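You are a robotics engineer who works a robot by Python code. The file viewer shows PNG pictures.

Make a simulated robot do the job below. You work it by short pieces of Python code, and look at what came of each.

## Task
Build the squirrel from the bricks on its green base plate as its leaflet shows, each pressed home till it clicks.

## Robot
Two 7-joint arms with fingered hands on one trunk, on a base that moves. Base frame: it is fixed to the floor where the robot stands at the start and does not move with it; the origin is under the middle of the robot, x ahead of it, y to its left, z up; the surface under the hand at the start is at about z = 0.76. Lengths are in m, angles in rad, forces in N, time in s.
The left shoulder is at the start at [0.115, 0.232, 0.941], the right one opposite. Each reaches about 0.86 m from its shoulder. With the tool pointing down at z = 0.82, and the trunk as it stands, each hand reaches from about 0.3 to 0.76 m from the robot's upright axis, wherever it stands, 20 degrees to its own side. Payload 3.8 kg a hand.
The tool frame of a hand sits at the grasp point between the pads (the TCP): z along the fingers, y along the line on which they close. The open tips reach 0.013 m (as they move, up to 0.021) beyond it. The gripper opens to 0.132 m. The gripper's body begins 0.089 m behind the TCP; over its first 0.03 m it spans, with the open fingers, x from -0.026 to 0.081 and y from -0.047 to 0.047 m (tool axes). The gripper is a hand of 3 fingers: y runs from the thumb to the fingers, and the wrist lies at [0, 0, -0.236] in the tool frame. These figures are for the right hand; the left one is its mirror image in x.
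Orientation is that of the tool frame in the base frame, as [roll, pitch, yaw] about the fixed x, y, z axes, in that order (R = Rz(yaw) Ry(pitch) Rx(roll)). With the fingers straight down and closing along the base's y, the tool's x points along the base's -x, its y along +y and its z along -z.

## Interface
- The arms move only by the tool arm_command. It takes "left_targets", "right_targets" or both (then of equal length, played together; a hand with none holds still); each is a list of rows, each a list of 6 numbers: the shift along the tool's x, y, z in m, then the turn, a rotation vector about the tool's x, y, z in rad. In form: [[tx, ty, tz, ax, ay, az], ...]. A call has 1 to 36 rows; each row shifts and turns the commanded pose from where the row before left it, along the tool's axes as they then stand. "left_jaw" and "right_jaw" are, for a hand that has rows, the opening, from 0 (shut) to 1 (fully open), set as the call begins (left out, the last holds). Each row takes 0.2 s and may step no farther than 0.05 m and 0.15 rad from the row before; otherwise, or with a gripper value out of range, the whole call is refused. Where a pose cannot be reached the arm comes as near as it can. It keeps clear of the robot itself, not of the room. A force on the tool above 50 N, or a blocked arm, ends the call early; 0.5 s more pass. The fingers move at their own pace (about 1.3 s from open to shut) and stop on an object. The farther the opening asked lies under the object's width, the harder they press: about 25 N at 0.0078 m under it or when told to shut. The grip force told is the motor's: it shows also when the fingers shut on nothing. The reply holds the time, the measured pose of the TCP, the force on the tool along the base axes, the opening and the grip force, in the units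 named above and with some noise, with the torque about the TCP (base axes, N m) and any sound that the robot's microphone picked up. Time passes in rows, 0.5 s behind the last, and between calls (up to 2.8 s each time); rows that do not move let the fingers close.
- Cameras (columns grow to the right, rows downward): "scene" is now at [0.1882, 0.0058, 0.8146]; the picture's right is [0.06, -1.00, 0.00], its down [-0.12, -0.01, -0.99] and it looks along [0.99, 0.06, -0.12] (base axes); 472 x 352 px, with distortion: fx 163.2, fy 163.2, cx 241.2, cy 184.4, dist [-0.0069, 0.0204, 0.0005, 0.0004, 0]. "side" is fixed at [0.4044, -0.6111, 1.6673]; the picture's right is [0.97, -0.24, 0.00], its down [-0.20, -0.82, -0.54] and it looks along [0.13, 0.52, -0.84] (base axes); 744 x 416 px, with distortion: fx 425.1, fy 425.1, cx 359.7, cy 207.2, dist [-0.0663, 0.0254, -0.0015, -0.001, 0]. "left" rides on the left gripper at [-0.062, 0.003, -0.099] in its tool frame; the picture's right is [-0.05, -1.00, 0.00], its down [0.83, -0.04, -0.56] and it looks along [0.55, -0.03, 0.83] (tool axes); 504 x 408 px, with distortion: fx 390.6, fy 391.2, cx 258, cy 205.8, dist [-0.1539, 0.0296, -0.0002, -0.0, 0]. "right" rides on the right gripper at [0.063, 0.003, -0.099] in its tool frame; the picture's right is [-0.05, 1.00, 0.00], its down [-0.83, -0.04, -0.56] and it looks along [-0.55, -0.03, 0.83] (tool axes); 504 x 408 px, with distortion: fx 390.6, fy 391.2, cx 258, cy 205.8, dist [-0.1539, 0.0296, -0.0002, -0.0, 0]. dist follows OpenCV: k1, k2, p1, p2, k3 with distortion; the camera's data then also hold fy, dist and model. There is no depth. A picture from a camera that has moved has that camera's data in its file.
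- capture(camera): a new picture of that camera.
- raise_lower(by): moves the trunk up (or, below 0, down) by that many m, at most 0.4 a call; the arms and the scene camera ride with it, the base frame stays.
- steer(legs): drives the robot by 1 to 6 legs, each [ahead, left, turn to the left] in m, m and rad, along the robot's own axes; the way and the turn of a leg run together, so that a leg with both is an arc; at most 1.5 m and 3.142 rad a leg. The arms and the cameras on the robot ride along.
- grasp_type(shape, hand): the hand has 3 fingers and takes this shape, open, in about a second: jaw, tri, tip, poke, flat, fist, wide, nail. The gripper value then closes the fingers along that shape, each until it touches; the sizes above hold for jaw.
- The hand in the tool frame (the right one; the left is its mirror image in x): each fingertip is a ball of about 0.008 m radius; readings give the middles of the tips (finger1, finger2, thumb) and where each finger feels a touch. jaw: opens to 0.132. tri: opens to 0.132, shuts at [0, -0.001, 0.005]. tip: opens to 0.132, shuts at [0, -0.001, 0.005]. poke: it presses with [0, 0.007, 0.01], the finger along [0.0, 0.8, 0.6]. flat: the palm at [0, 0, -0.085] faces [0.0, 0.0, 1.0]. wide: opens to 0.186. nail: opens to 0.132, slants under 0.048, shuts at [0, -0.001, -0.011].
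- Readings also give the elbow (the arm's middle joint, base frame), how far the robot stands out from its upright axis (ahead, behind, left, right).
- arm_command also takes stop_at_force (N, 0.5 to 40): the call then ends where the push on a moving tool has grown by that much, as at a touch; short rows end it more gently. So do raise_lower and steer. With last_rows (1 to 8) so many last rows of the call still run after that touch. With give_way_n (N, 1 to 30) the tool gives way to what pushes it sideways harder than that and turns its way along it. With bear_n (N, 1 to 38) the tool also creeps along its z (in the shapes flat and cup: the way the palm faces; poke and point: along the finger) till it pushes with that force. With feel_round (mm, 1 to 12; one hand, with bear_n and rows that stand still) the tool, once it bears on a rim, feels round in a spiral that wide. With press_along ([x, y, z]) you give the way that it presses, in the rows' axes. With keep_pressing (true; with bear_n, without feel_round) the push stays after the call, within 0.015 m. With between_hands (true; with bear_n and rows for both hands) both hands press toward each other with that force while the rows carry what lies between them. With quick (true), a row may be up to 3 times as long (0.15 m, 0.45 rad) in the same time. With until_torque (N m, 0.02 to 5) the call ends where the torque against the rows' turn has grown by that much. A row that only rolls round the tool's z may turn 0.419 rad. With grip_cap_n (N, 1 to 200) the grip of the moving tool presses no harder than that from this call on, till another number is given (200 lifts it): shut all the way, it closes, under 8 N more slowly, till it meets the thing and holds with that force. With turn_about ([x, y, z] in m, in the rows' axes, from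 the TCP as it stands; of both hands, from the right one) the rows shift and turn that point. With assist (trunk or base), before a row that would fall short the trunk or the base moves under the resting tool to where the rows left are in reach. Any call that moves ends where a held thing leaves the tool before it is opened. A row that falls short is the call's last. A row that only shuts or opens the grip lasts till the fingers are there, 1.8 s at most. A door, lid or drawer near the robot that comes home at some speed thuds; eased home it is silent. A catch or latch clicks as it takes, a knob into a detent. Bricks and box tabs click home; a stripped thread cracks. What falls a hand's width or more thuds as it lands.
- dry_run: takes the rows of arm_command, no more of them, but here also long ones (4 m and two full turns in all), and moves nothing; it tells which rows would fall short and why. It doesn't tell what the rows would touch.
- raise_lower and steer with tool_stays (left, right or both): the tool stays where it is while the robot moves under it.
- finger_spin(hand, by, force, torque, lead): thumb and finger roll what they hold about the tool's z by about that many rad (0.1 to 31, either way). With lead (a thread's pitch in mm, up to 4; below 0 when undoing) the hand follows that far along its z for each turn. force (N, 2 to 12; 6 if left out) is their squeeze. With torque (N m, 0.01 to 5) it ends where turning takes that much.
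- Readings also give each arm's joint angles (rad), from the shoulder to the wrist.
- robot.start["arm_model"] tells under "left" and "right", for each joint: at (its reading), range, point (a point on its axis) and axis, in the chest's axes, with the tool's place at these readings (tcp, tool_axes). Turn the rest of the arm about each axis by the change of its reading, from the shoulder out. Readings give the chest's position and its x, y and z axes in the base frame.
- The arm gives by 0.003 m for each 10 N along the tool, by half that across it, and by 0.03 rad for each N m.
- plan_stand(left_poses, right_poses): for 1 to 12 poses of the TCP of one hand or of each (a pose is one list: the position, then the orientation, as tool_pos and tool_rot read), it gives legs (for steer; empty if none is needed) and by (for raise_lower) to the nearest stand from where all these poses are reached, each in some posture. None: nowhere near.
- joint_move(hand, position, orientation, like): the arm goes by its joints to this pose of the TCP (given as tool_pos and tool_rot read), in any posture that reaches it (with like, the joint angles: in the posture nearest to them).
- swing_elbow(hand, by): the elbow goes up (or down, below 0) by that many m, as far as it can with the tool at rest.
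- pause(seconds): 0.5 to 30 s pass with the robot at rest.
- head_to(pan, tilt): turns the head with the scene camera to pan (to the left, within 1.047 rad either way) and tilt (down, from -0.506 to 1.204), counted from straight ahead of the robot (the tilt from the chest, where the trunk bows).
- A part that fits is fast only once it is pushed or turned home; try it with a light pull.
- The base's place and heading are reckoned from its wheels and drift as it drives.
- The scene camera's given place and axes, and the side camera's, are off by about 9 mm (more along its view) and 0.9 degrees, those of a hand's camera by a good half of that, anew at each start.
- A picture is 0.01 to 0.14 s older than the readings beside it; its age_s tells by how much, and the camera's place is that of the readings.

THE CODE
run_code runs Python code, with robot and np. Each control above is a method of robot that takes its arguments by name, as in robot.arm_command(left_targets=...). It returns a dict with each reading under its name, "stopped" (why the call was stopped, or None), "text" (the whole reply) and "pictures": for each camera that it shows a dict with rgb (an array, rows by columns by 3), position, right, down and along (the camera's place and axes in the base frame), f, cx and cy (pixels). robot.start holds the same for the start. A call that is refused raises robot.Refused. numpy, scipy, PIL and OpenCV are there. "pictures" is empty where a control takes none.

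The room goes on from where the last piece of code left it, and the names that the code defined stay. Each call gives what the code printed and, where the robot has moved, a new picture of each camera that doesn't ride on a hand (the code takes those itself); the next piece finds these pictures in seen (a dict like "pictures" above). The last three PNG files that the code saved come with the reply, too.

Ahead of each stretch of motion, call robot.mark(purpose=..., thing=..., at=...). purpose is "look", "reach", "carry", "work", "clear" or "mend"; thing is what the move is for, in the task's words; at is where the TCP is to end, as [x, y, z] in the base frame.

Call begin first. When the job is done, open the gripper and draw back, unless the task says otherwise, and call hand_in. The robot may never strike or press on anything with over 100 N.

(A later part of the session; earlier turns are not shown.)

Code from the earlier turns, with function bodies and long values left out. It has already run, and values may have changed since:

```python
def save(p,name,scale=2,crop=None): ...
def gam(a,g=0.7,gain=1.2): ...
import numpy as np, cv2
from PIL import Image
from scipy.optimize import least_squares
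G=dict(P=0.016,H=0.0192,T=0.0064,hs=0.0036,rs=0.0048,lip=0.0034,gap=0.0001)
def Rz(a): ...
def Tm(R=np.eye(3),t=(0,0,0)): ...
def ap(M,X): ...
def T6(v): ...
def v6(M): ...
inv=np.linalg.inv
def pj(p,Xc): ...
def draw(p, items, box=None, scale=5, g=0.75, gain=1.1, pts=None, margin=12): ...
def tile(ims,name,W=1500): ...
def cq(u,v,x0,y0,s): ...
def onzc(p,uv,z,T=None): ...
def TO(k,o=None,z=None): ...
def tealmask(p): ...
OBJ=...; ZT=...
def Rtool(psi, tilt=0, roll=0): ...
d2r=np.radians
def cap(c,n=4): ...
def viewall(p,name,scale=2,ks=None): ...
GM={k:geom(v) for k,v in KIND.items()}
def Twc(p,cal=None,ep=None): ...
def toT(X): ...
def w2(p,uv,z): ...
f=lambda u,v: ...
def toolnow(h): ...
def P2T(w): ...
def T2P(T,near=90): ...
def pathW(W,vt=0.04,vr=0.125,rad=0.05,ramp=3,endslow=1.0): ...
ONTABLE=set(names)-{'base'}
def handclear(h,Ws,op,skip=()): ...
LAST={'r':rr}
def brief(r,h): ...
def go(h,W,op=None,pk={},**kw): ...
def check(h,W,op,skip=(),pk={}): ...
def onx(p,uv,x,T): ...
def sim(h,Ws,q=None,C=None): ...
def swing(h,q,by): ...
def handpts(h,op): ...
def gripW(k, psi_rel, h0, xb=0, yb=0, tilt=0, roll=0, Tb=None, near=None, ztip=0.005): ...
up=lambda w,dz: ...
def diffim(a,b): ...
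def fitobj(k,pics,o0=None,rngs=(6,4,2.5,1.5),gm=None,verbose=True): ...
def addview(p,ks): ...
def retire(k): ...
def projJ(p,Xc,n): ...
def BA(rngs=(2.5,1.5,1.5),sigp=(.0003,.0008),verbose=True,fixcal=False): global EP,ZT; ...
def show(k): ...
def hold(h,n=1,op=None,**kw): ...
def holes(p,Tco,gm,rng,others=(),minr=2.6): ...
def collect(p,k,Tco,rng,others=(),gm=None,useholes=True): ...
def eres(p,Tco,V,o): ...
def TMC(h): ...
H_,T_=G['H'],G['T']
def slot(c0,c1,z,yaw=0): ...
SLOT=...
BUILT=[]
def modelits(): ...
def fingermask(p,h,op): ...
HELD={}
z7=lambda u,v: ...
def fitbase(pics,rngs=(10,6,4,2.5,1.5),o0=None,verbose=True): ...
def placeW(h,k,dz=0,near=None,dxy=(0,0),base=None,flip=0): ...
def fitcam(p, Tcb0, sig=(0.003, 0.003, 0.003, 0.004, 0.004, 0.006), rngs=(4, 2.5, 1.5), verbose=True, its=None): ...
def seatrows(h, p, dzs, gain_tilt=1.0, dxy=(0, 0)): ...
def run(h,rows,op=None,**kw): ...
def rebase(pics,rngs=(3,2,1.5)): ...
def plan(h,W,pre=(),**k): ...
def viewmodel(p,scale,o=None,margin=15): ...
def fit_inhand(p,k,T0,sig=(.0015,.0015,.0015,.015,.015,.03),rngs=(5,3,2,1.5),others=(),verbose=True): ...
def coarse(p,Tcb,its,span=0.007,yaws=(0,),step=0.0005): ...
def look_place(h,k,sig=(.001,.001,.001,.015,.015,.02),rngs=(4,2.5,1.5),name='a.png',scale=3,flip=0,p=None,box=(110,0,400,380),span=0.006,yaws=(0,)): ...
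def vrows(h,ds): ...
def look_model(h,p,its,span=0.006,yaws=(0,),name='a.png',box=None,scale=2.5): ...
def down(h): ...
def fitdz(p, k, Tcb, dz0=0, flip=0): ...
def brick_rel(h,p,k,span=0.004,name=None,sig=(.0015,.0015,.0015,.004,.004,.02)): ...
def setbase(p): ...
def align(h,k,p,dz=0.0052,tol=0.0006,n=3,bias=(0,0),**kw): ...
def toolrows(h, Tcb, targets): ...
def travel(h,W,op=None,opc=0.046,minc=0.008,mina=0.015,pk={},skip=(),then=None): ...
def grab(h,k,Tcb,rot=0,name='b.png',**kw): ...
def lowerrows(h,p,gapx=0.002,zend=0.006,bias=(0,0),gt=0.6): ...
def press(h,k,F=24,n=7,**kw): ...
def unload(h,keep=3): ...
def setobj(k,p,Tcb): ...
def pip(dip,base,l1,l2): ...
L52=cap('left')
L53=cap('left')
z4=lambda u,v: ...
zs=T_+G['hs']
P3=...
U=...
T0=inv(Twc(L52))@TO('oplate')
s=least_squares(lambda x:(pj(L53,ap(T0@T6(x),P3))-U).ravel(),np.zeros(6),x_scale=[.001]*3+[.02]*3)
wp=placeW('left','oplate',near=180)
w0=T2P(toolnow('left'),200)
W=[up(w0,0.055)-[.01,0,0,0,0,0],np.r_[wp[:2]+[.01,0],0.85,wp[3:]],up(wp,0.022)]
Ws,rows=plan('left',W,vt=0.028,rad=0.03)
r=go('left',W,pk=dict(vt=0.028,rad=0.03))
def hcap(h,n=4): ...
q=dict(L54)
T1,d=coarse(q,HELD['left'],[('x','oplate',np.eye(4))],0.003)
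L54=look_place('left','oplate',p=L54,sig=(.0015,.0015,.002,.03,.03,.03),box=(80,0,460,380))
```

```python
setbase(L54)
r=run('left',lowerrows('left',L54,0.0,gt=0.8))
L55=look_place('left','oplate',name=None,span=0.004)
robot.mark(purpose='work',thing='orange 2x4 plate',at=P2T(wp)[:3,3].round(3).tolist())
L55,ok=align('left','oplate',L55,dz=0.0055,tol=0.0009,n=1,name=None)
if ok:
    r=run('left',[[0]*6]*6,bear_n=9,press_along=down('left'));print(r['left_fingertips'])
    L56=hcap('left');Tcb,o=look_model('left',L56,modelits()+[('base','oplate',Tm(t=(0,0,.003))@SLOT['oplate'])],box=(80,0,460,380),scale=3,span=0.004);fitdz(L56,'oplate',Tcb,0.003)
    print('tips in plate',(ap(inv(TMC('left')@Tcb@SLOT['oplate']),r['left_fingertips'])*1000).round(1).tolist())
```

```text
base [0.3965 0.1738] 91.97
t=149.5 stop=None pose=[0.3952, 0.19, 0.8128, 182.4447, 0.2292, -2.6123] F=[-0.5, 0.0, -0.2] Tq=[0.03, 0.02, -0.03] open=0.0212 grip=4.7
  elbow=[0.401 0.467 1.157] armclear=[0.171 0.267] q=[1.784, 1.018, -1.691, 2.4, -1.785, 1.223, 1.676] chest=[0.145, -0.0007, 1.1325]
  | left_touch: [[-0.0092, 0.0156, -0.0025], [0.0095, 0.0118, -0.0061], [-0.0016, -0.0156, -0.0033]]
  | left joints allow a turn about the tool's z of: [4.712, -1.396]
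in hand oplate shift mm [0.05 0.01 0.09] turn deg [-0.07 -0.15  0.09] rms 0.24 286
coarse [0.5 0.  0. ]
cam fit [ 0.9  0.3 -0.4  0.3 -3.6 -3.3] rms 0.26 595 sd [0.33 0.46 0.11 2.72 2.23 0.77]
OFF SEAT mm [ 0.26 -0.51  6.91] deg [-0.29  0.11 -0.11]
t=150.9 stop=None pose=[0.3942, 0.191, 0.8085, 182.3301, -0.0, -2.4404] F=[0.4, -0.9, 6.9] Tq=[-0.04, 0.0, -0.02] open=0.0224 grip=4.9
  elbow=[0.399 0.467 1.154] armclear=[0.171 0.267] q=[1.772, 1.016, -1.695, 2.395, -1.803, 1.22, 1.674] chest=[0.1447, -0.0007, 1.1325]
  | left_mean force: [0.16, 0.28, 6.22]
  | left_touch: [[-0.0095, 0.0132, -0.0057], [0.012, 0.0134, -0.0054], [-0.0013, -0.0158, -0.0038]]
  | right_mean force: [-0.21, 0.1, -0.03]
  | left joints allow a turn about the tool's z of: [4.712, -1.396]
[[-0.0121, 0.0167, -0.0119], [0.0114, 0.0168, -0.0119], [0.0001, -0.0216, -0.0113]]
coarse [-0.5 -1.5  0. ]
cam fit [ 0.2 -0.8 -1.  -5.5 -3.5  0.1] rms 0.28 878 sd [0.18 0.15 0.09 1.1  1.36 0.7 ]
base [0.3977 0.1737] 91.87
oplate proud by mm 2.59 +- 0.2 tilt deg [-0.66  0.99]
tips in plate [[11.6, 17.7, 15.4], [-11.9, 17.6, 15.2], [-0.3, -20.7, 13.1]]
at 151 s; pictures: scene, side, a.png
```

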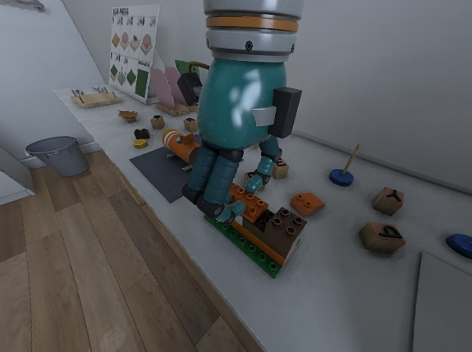

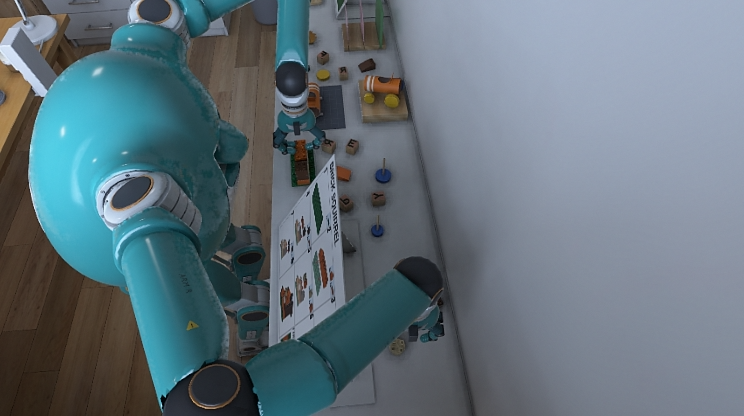

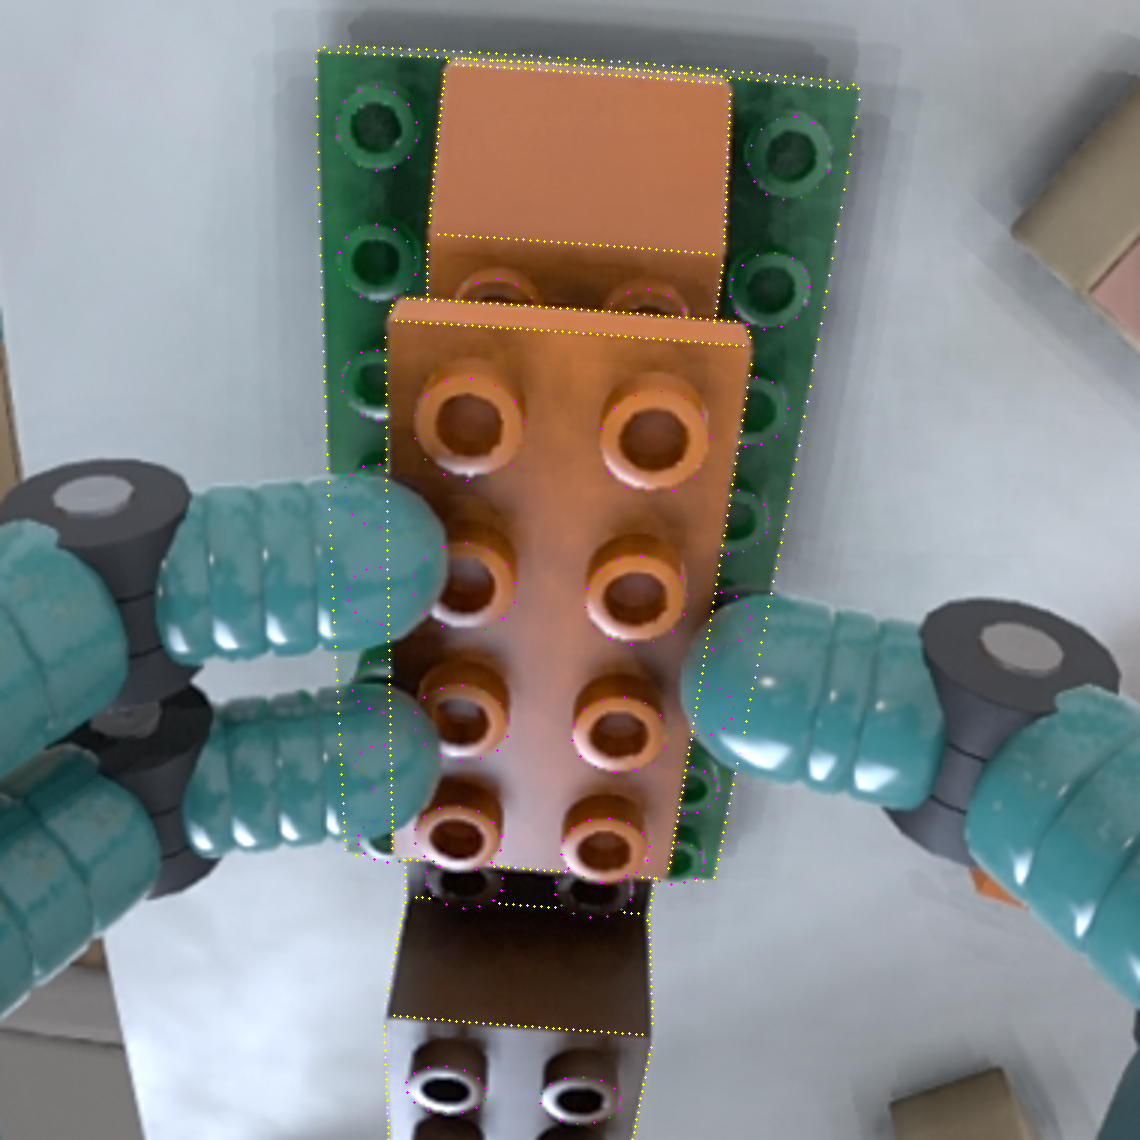

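```python
r=run('left',[[0]*6]*6,bear_n=24,press_along=down('left'),grip_cap_n=10);print(r['left_fingertips'])
L57=hcap('left');Tcb,o=look_model('left',L57,modelits()+[('base','oplate',Tm(t=(0,0,.001))@SLOT['oplate'])],box=(80,0,460,380),scale=3,span=0.004);fitdz(L57,'oplate',Tcb,0.001)
print('tips in plate',(ap(inv(TMC('left')@Tcb@SLOT['oplate']),r['left_fingertips'])*1000).round(1).tolist())
```

```text
t=152.3 stop=None pose=[0.3964, 0.1892, 0.8047, 182.3301, -0.0573, -2.3831] F=[-0.6, 2.3, 24.6] Tq=[-0.03, 0.05, -0.04] open=0.0231 grip=10.3
  elbow=[0.401 0.47  1.151] armclear=[0.172 0.269] q=[1.759, 1.011, -1.696, 2.389, -1.815, 1.218, 1.672] chest=[0.1429, 0.0005, 1.1323]
  | left_mean force: [0.16, 1.77, 18.79]
  | left_touch: [[-0.0111, 0.014, -0.0062], [0.0109, 0.0142, -0.0058], [-0.0007, -0.0167, -0.0053]]
  | right_mean force: [-0.14, 0.0, -0.16]
  | left joints allow a turn about the tool's z of: [5.061, -1.396]
  | heard: click
[[-0.0116, 0.018, -0.0136], [0.0119, 0.0167, -0.0135], [0.0001, -0.0216, -0.0113]]
coarse [-1. -1.  0.]
cam fit [ 0.3 -0.7 -0.7 -6.3 -4.5 -0.5] rms 0.32 845 sd [0.18 0.15 0.1  1.12 1.37 0.69]
base [0.3972 0.1728] 91.87
oplate proud by mm -0.13 +- 0.19 tilt deg [-0.14  0.09]
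tips in plate [[11.0, 18.8, 14.0], [-12.5, 17.4, 13.7], [-0.4, -20.7, 10.1]]
at 152 s; pictures: scene, side, a.png
```

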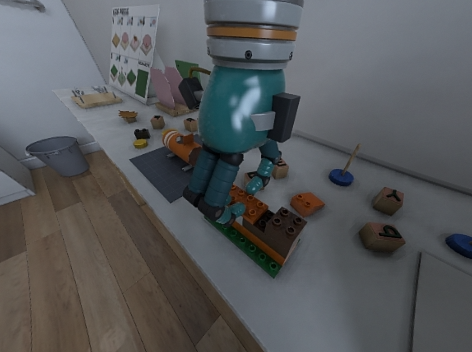

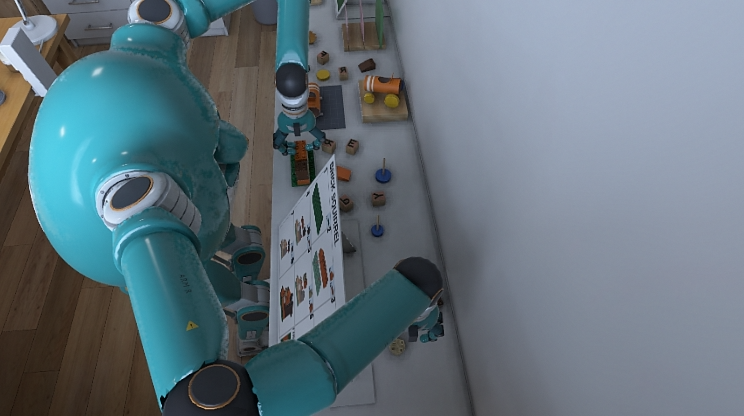

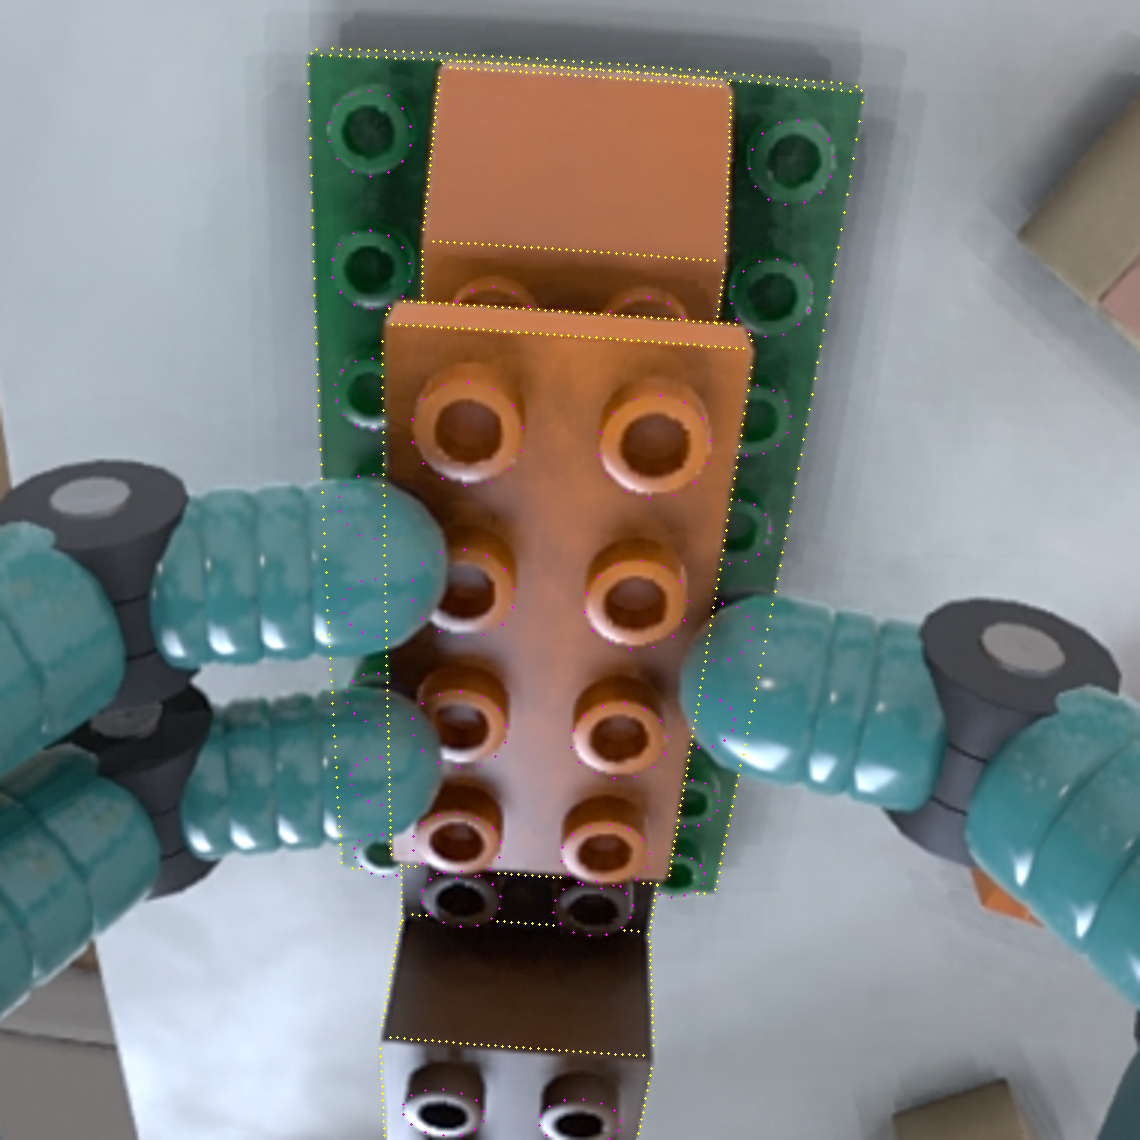

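```python
BUILT.append('oplate');retire('base');OBJ['base']=o
r=unload('left')
w0=T2P(toolnow('left'),180)
W=[up(w0,0.06),(.43,.30,.92,180,-5,0),(.46,.44,.95,172,-12,0)]
robot.mark(purpose='clear',thing='orange 2x4 plate',at=P2T(np.array(W[-1]))[:3,3].round(3).tolist())
Ws,rows=plan('left',W,pre=(0.001,));print(len(rows),handclear('left',Ws,0.05),sim('left',Ws)[1],robot.dry_run(left_targets=rows)['text'].split('\n')[0])
r=go('left',W,op=0.044,pk=dict(pre=(0.001,)),grip_cap_n=200)
r=robot.grasp_type(shape='jaw',hand='left');brief(r,'right')
C58=cap('scene');L58=hcap('left');R58=hcap('right');rebase([C58,L58],rngs=(4,3,2,1.5))
def fitround(p,o0):
    best=None
    for dy in np.radians(np.arange(-20,21,4)):
        o=np.array(o0)+[0,0,dy];Tc=inv(Twc(p))
        for rng in (3,2,1.5):
            q=collect(p,'tan',Tc@TO('tan',o),rng);s=least_squares(lambda x:np.r_[eres(p,Tc@TO('tan',x),None,q),(x[2]-o[2])/.3],o,loss='soft_l1',f_scale=0.7,x_scale=[.001,.001,.02]);o=s.x
        q=collect(p,'tan',Tc@TO('tan',o),1.5);sc=(q['w']*np.exp(-(eres(p,Tc@TO('tan',o),None,q)/q['w'])**2)).sum()
        if best is None or sc>best[0]: best=(sc,o)
    return best[1]
OBJ['tan']=fitround(R58,fitobj('tan',[R58],rngs=(4,2)));show('tan')
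tile([draw(R58,[(GM['tan'],inv(Twc(R58))@TO('tan'))],scale=7),viewmodel(C58,5),viewmodel(L58,5)],'a.png')
```

```text
t=152.9 stop=None pose=[0.3952, 0.19, 0.8058, 182.4447, 0.1146, -2.555] F=[1.3, 1.1, 5.3] Tq=[-0.07, 0.02, 0.02] open=0.0208 grip=10.2
  elbow=[0.4   0.47  1.149] armclear=[0.171 0.268] q=[1.763, 1.011, -1.691, 2.391, -1.808, 1.223, 1.677] chest=[0.1437, -0.0005, 1.1334]
  | left_touch: [[-0.0101, 0.0115, -0.006], [0.0105, 0.0123, -0.006], [0.0005, -0.0157, -0.003]]
  | left joints allow a turn about the tool's z of: [4.887, -1.396]
13 {'R': 0.026, 'oslope3': 0.055, 'E': 0.071, 'carC': 0.078} leaf/wall [0.171 0.21 ] err 0.0000 elbow [0.183 0.571 1.23 ] margin j4 0.06 every row is in reach
t=155.8 stop=None pose=[0.459, 0.4418, 0.9483, 172.3033, -12.0894, -0.3204] F=[0.4, -0.3, -0.6] Tq=[0.01, -0.01, 0.03] open=0.0435 grip=0.0
  elbow=[0.182 0.575 1.227] armclear=[0.391 0.21 ] q=[1.778, 1.81, -1.496, 1.972, -1.136, 1.347, 0.201] chest=[0.144, -0.0007, 1.1334]
  | left joints allow a turn about the tool's z of: [3.142, -2.793]
t=156.7 stop=None pose=[0.5965, -0.3256, 0.885, -4.6367, 0.4011, -2.0393] F=[-0.2, -0.4, 0.7] Tq=[-0.02, 0.04, 0.02] open=0.0462 grip=0.1
  elbow=[ 0.362 -0.482  1.237] armclear=[0.088 0.089] q=[2.129, 1.759, -2.073, 1.998, 1.696, -1.136, 0.81] chest=[0.1439, -0.0006, 1.1334]
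base from ['scene', 'left'] [0.3975 0.1747] 92.06 rms 0.34 165
tan uv [ 0.5844 -0.3248] yaw -5.28 rms 0.47 91
tan [ 0.5841 -0.3233] -14.29
at 157 s; pictures: scene, side, a.png
```

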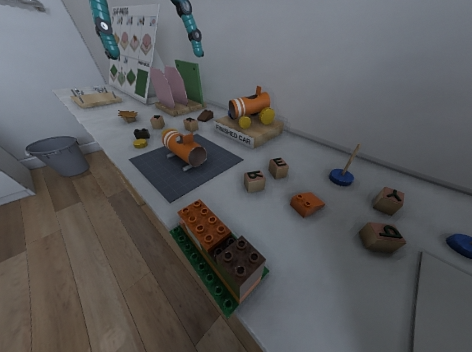

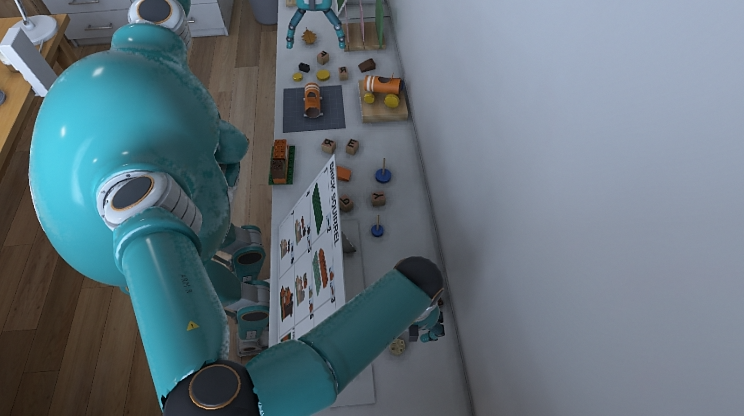

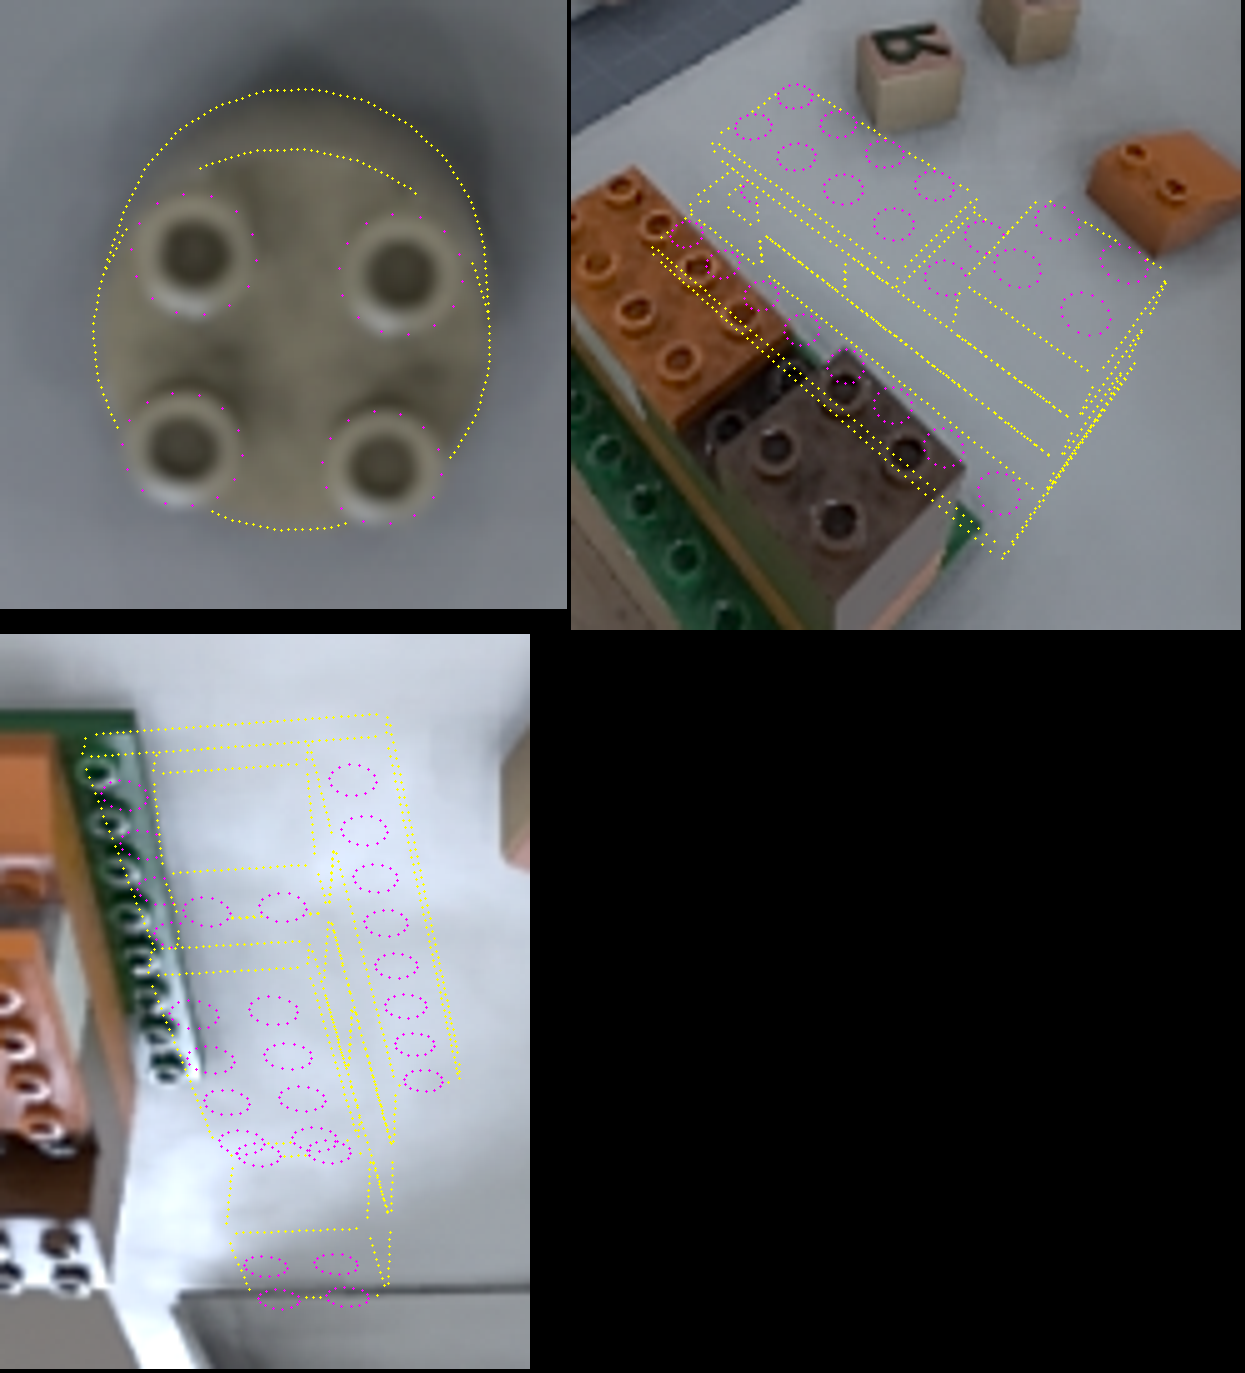

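```python
S58=cap('side');S58['ep']=0
c1=onzc(C58,(227,316),ZT+T_);c2=onzc(C58,(169,232),ZT+T_);print(toT(c1),toT(c2))
ya=np.arctan2(*(c2-c1)[[1,0]]);o0=np.r_[(c1+c2)[:2]/2+Rz(ya)[:2,:2]@[0,-.032],ya]
o=fitbase([C58],o0=o0,rngs=(4,3,2,1.5));o=fitbase([C58,L58,S58],o0=o,rngs=(3,2,1.5));OBJ['base']=o
print('corners',[toT(ap(TO('base'),[x,y,0]))[:2].round(3) for x in (.064,-.064) for y in (.032,-.032)])
tile([viewmodel(C58,6),viewmodel(L58,6,margin=30)],'a.png');save(gam(L58['rgb']),'b.png',2.5)
```

```text
[0.30701984 0.12166774 0.76657174] [0.3131533  0.24622585 0.76657174]
base from ['scene'] [0.3413 0.1827] 86.52 rms 0.3 494
base from ['scene', 'left', 'side'] [0.341  0.1827] 86.91 rms 0.43 908
corners [array([0.313, 0.248]), array([0.376, 0.245]), array([0.306, 0.12 ]), array([0.37 , 0.117])]
at 157 s; pictures: a.png, b.png
```

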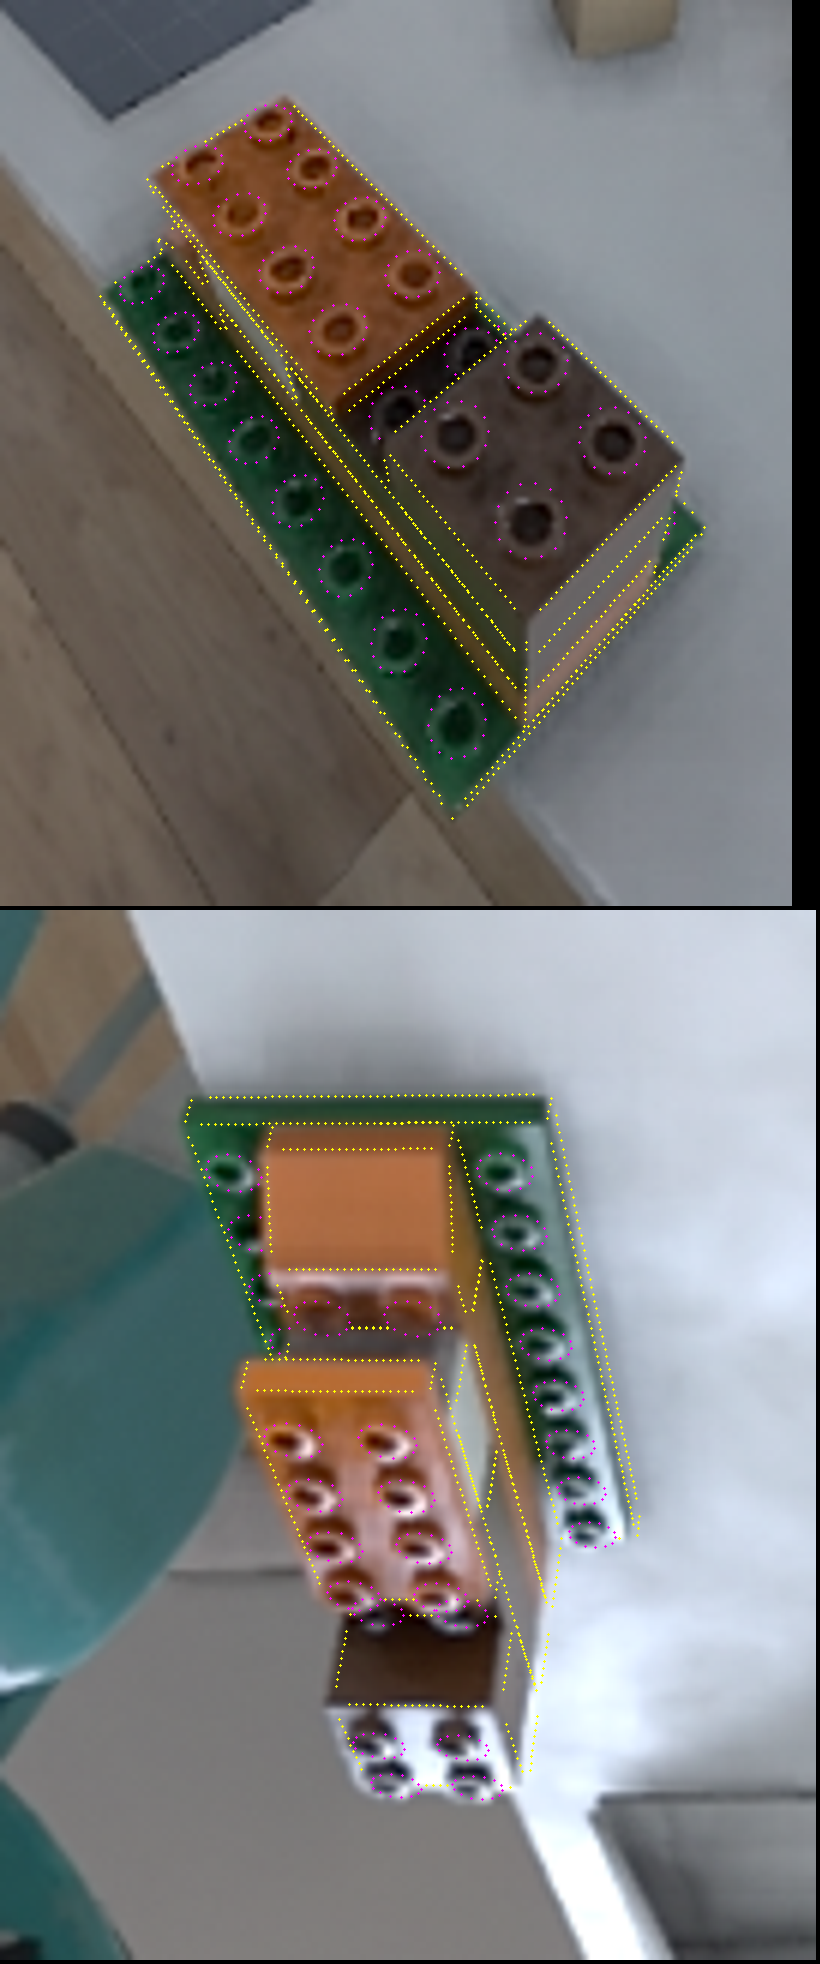

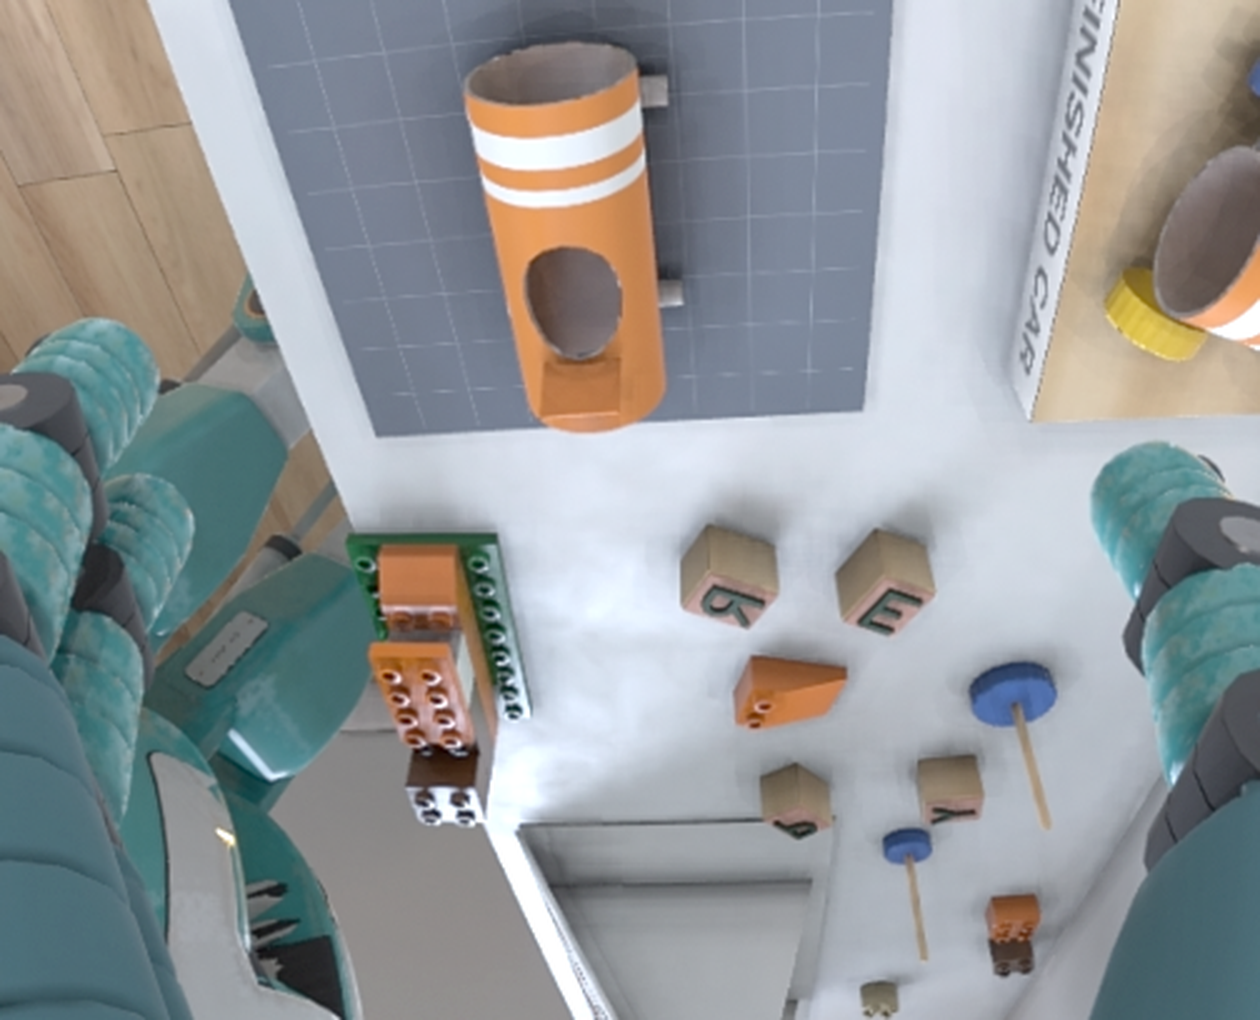

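```python
import inspect
ps=cap('scene');pd=cap('side');pl=hcap('left')
Image.fromarray(ps['rgb'].astype(np.uint8)).resize((1416,1056),Image.LANCZOS).save('a.png')
Image.fromarray(pd['rgb'].astype(np.uint8)).resize((1488,832),Image.LANCZOS).save('b.png')
Image.fromarray(pl['rgb'].astype(np.uint8)).resize((1008,816),Image.LANCZOS).save('c.png')
print(LAST['r']['text'])
```

```text
time_s: 156.7
left_tool_pos: [0.5228, 0.3647, 0.9482]
left_tool_rot: [3.136, -0.209, -1.861]
left_force: [1.0, -0.6, -0.2]
left_torque: [0.0, -0.01, 0.0]
left_opening: 0.1264
left_gripper_force: 0.0
left_shape: jaw
left_fingertips: [[-0.0115, 0.0722, 0.0051], [0.0118, 0.0735, 0.0043], [0.0001, -0.0727, 0.0053]]
left_joint angles: [1.778, 1.81, -1.496, 1.974, -1.14, 1.347, 0.204]
left_elbow: [0.271, 0.5337, 1.2275]
right_tool_pos: [0.538, -0.4148, 0.885]
right_tool_rot: [3.106, 0.007, 1.332]
right_force: [-0.2, -0.4, 0.7]
right_torque: [-0.02, 0.04, 0.02]
right_opening: 0.0462
right_gripper_force: 0.1
right_shape: jaw
right_fingertips: [[0.0124, 0.0306, 0.0053], [-0.0119, 0.0313, 0.0051], [0.0003, -0.0318, 0.0042]]
right_joint angles: [2.129, 1.759, -2.073, 1.998, 1.696, -1.136, 0.81]
right_elbow: [0.2821, -0.5329, 1.2373]
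trunk travel left (down, up): [-0.429, 0.052]
robot x, y, heading: [0.1226, -0.0003, -0.009]
stands out: [0.483, 0.28, 0.613, 0.607]
chest position: [0.1439, -0.0006, 1.1334]
chest axes: [[0.9439, -0.0026, -0.3302], [0.0027, 1.0, 0.0], [0.3302, -0.0009, 0.9439]]
head pan, tilt: [0.599, 0.75]
at 157 s; pictures: a.png, b.png, c.png
```

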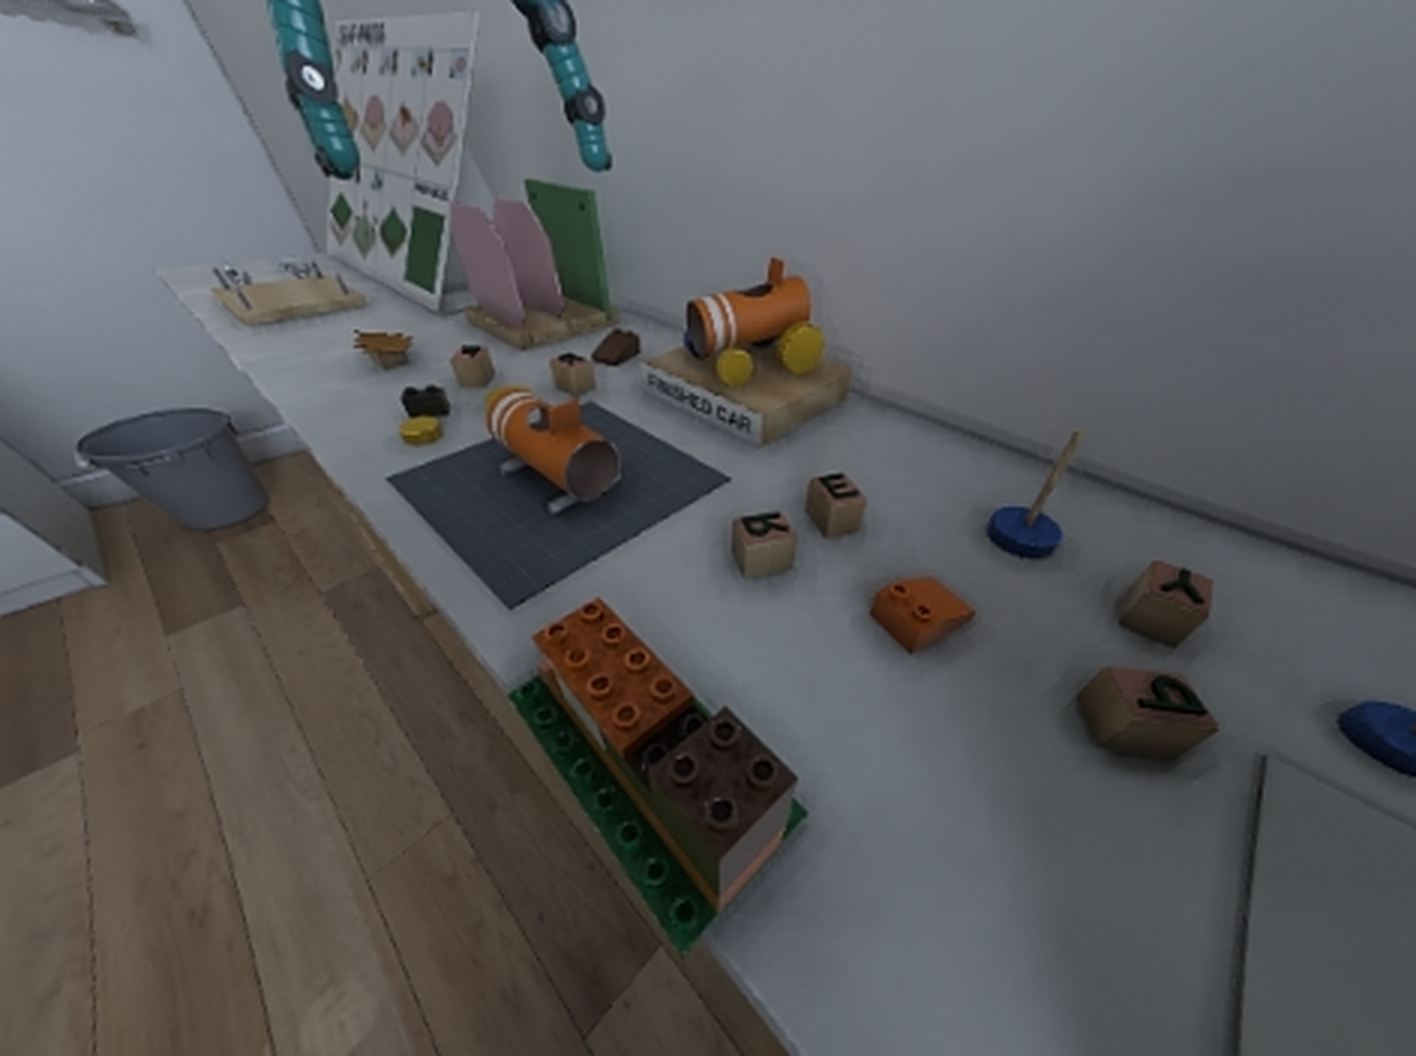

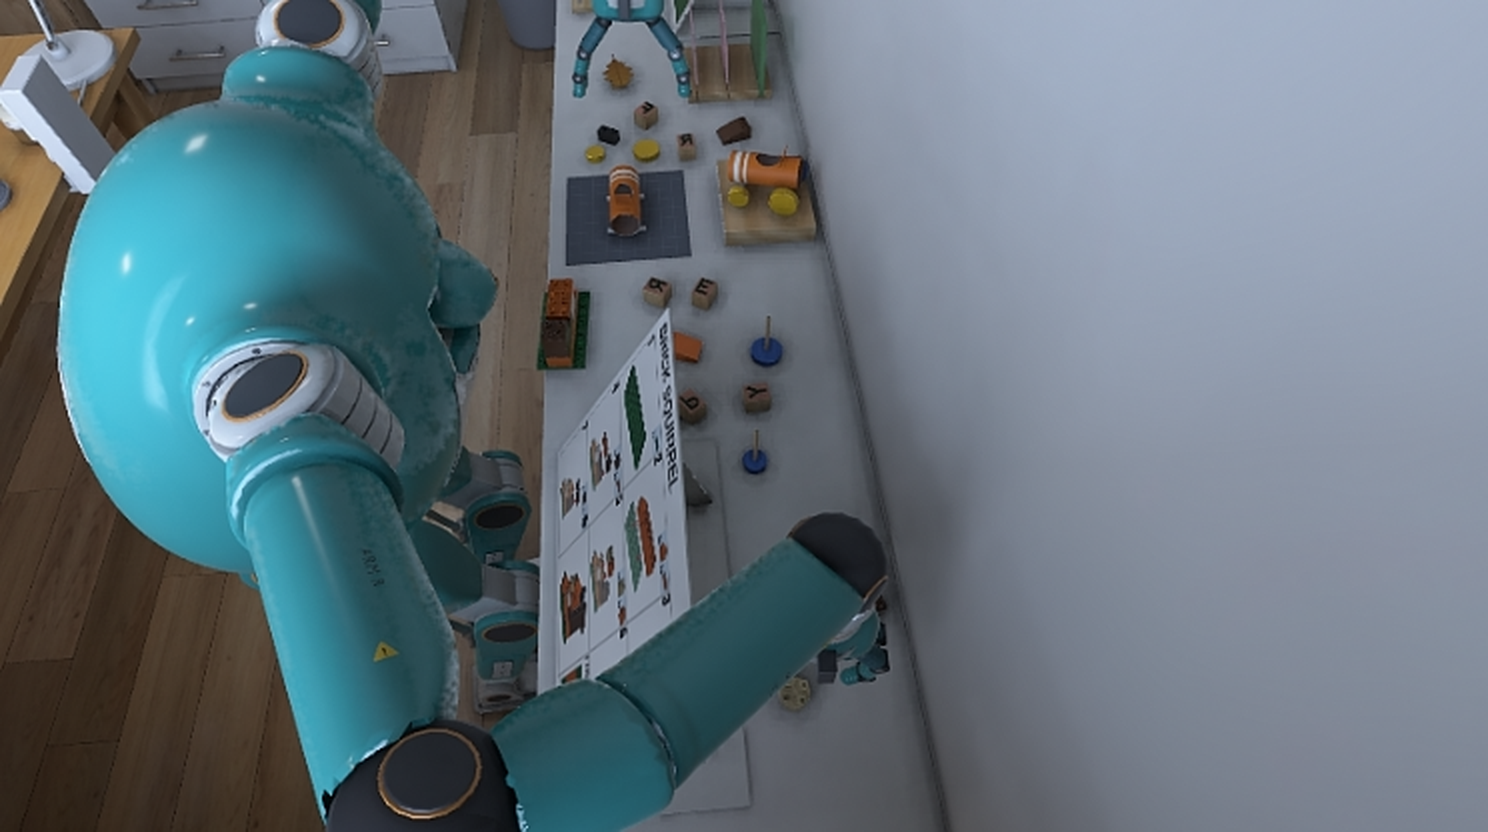

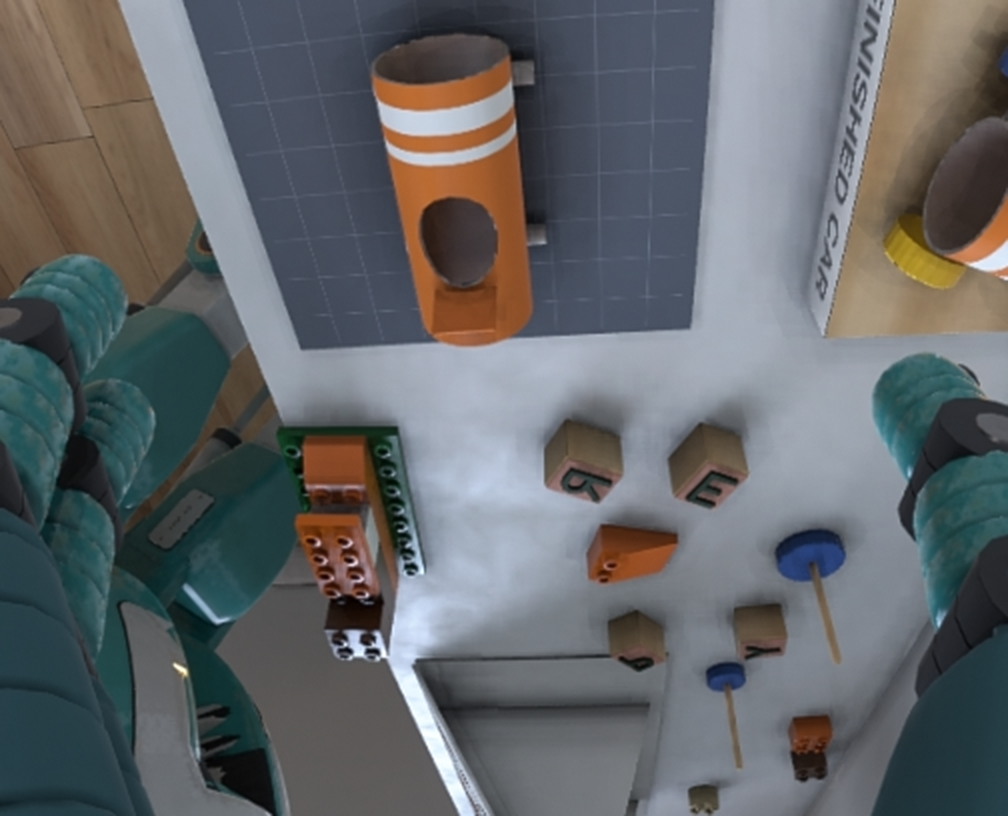

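```python
print({k:(SLOT[k][:3,3]*1000).round(1).tolist() for k in SLOT})
rebase([ps,pd,pl]);show('base')
viewall(pd,'b.png',2);
Image.fromarray(viewmodel(pl,4)).save('c.png');Image.fromarray(viewmodel(ps,4)).save('a.png')
for tilt in (0,-10,-20,-30):
  for roll in (0,-8):
    w=T2P(TO('base')@Tm(Rtool(d2r(90),d2r(tilt),d2r(roll)),(-0.004,0,SLOT['white'][2,3]+0.0096))@Tm(t=(0,0,-0.005)),180)
    w2=w+[0.054,0,0.003,3,0,0]
    Ws,rows=plan('left',[up(w,0.075),w,w2])
    print(tilt,roll,w.round(3),len(rows),sim('left',Ws)[1],robot.dry_run(left_targets=rows[:36])['text'][:200])
```

```text
{'oslope2': [48.0, 0.0, 6.4], 'o2x6': [-16.0, 0.0, 6.4], 'white': [16.0, 0.0, 25.6], 'br2x4': [-32.0, 0.0, 25.6], 'br1': [-48.0, 0.0, 44.8], 'oplate': [16.0, 0.0, 44.8], 'tan': [32.0, 0.0, 51.2], 'o2x2': [0.0, 0.0, 51.2], 'br2': [-48.0, 0.0, 64.0], 'oslope3': [8.0, 0.0, 70.4], 'bslope': [-56.0, 0.0, 83.2], 'black': [-8.0, 0.0, 89.6]}
base from ['scene', 'side', 'left'] [0.341  0.1827] 86.92 rms 0.43 899
base [0.341  0.1827] 86.92
0 0 [  0.341   0.179   0.8   176.919   0.      0.   ] 14 leaf/wall [0.164 0.213] err 0.0329 elbow [0.326 0.452 0.94 ] margin j4 0.00 left hand would fall short: row 7, 8, 9, 10 (row 7: joint 4 at its end (1 is at the shoulder); short by 0.036 m and 0.035 rad; another posture of the arm reaches the last pose; with assist the robot l
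0 -8 [  0.342   0.179   0.8   176.919  -0.     -8.   ] 14 leaf/wall [0.153 0.212] err 0.0032 elbow [0.342 0.453 0.958] margin j4 0.00 left hand would fall short: row 9 (row 9: joint 3, 4 at its end (1 is at the shoulder); short by 0.013 m and 0.0 rad; another posture of the arm reaches the last pose; with assist the robot looks for 
-10 0 [  0.341   0.18    0.8   176.919 -10.     -0.   ] 14 leaf/wall [0.202 0.213] err 0.0348 elbow [0.263 0.445 0.889] margin j4 0.00 left hand would fall short: row 7, 8, 9, 10 (row 7: joint 4 at its end (1 is at the shoulder); short by 0.023 m and 0.0 rad; another posture of the arm reaches the last pose; with assist the robot loo
-10 -8 [  0.342   0.179   0.8   176.919 -10.     -8.   ] 14 leaf/wall [0.193 0.212] err 0.0048 elbow [0.292 0.46  0.918] margin j4 0.00 left hand would fall short: row 9 (row 9: joint 3, 4 at its end (1 is at the shoulder); short by 0.026 m and 0.017 rad; another posture of the arm reaches the last pose; with assist the robot looks fo
-20 0 [  0.341   0.18    0.8   176.919 -20.     -0.   ] 14 leaf/wall [0.239 0.213] err 0.0306 elbow [0.211 0.422 0.853] margin j4 0.00 left hand would fall short: row 8, 9, 10 (row 8: joint 4 at its end (1 is at the shoulder); short by 0.026 m and 0.017 rad; another posture of the arm reaches the last pose; with assist the robot look
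-20 -8 [  0.342   0.18    0.8   176.919 -20.     -8.   ] 14 leaf/wall [0.231 0.212] err 0.0000 elbow [0.244 0.451 0.884] margin j4 0.00 left hand would fall short: row 10 (row 10: joint 4, 6 at its end (1 is at the shoulder); short by 0.036 m and 0.017 rad; another posture of the arm reaches the last pose; with assist the robot looks 
-30 0 [  0.341   0.181   0.8   176.919 -30.     -0.   ] 14 leaf/wall [0.273 0.213] err 0.0180 elbow [0.173 0.396 0.832] margin j4 0.00 left hand would fall short: row 9, 10 (row 9: joint 4 at its end (1 is at the shoulder); short by 0.038 m and 0.035 rad; another posture of the arm reaches the last pose; with assist the robot looks f
-30 -8 [  0.342   0.181   0.8   176.919 -30.     -8.   ] 14 leaf/wall [0.267 0.212] err 0.0002 elbow [0.329 0.531 1.165] margin j4 0.00 every row is in reach
left fingertips at the last pose, as now bent (base frame): [[0.349, 0.141, 0.799], [0.345, 0.12, 0.811], [0.488, 0.097, 0.788]]
at 157 s; pictures: scene, side, b.png, c.png, a.png
```

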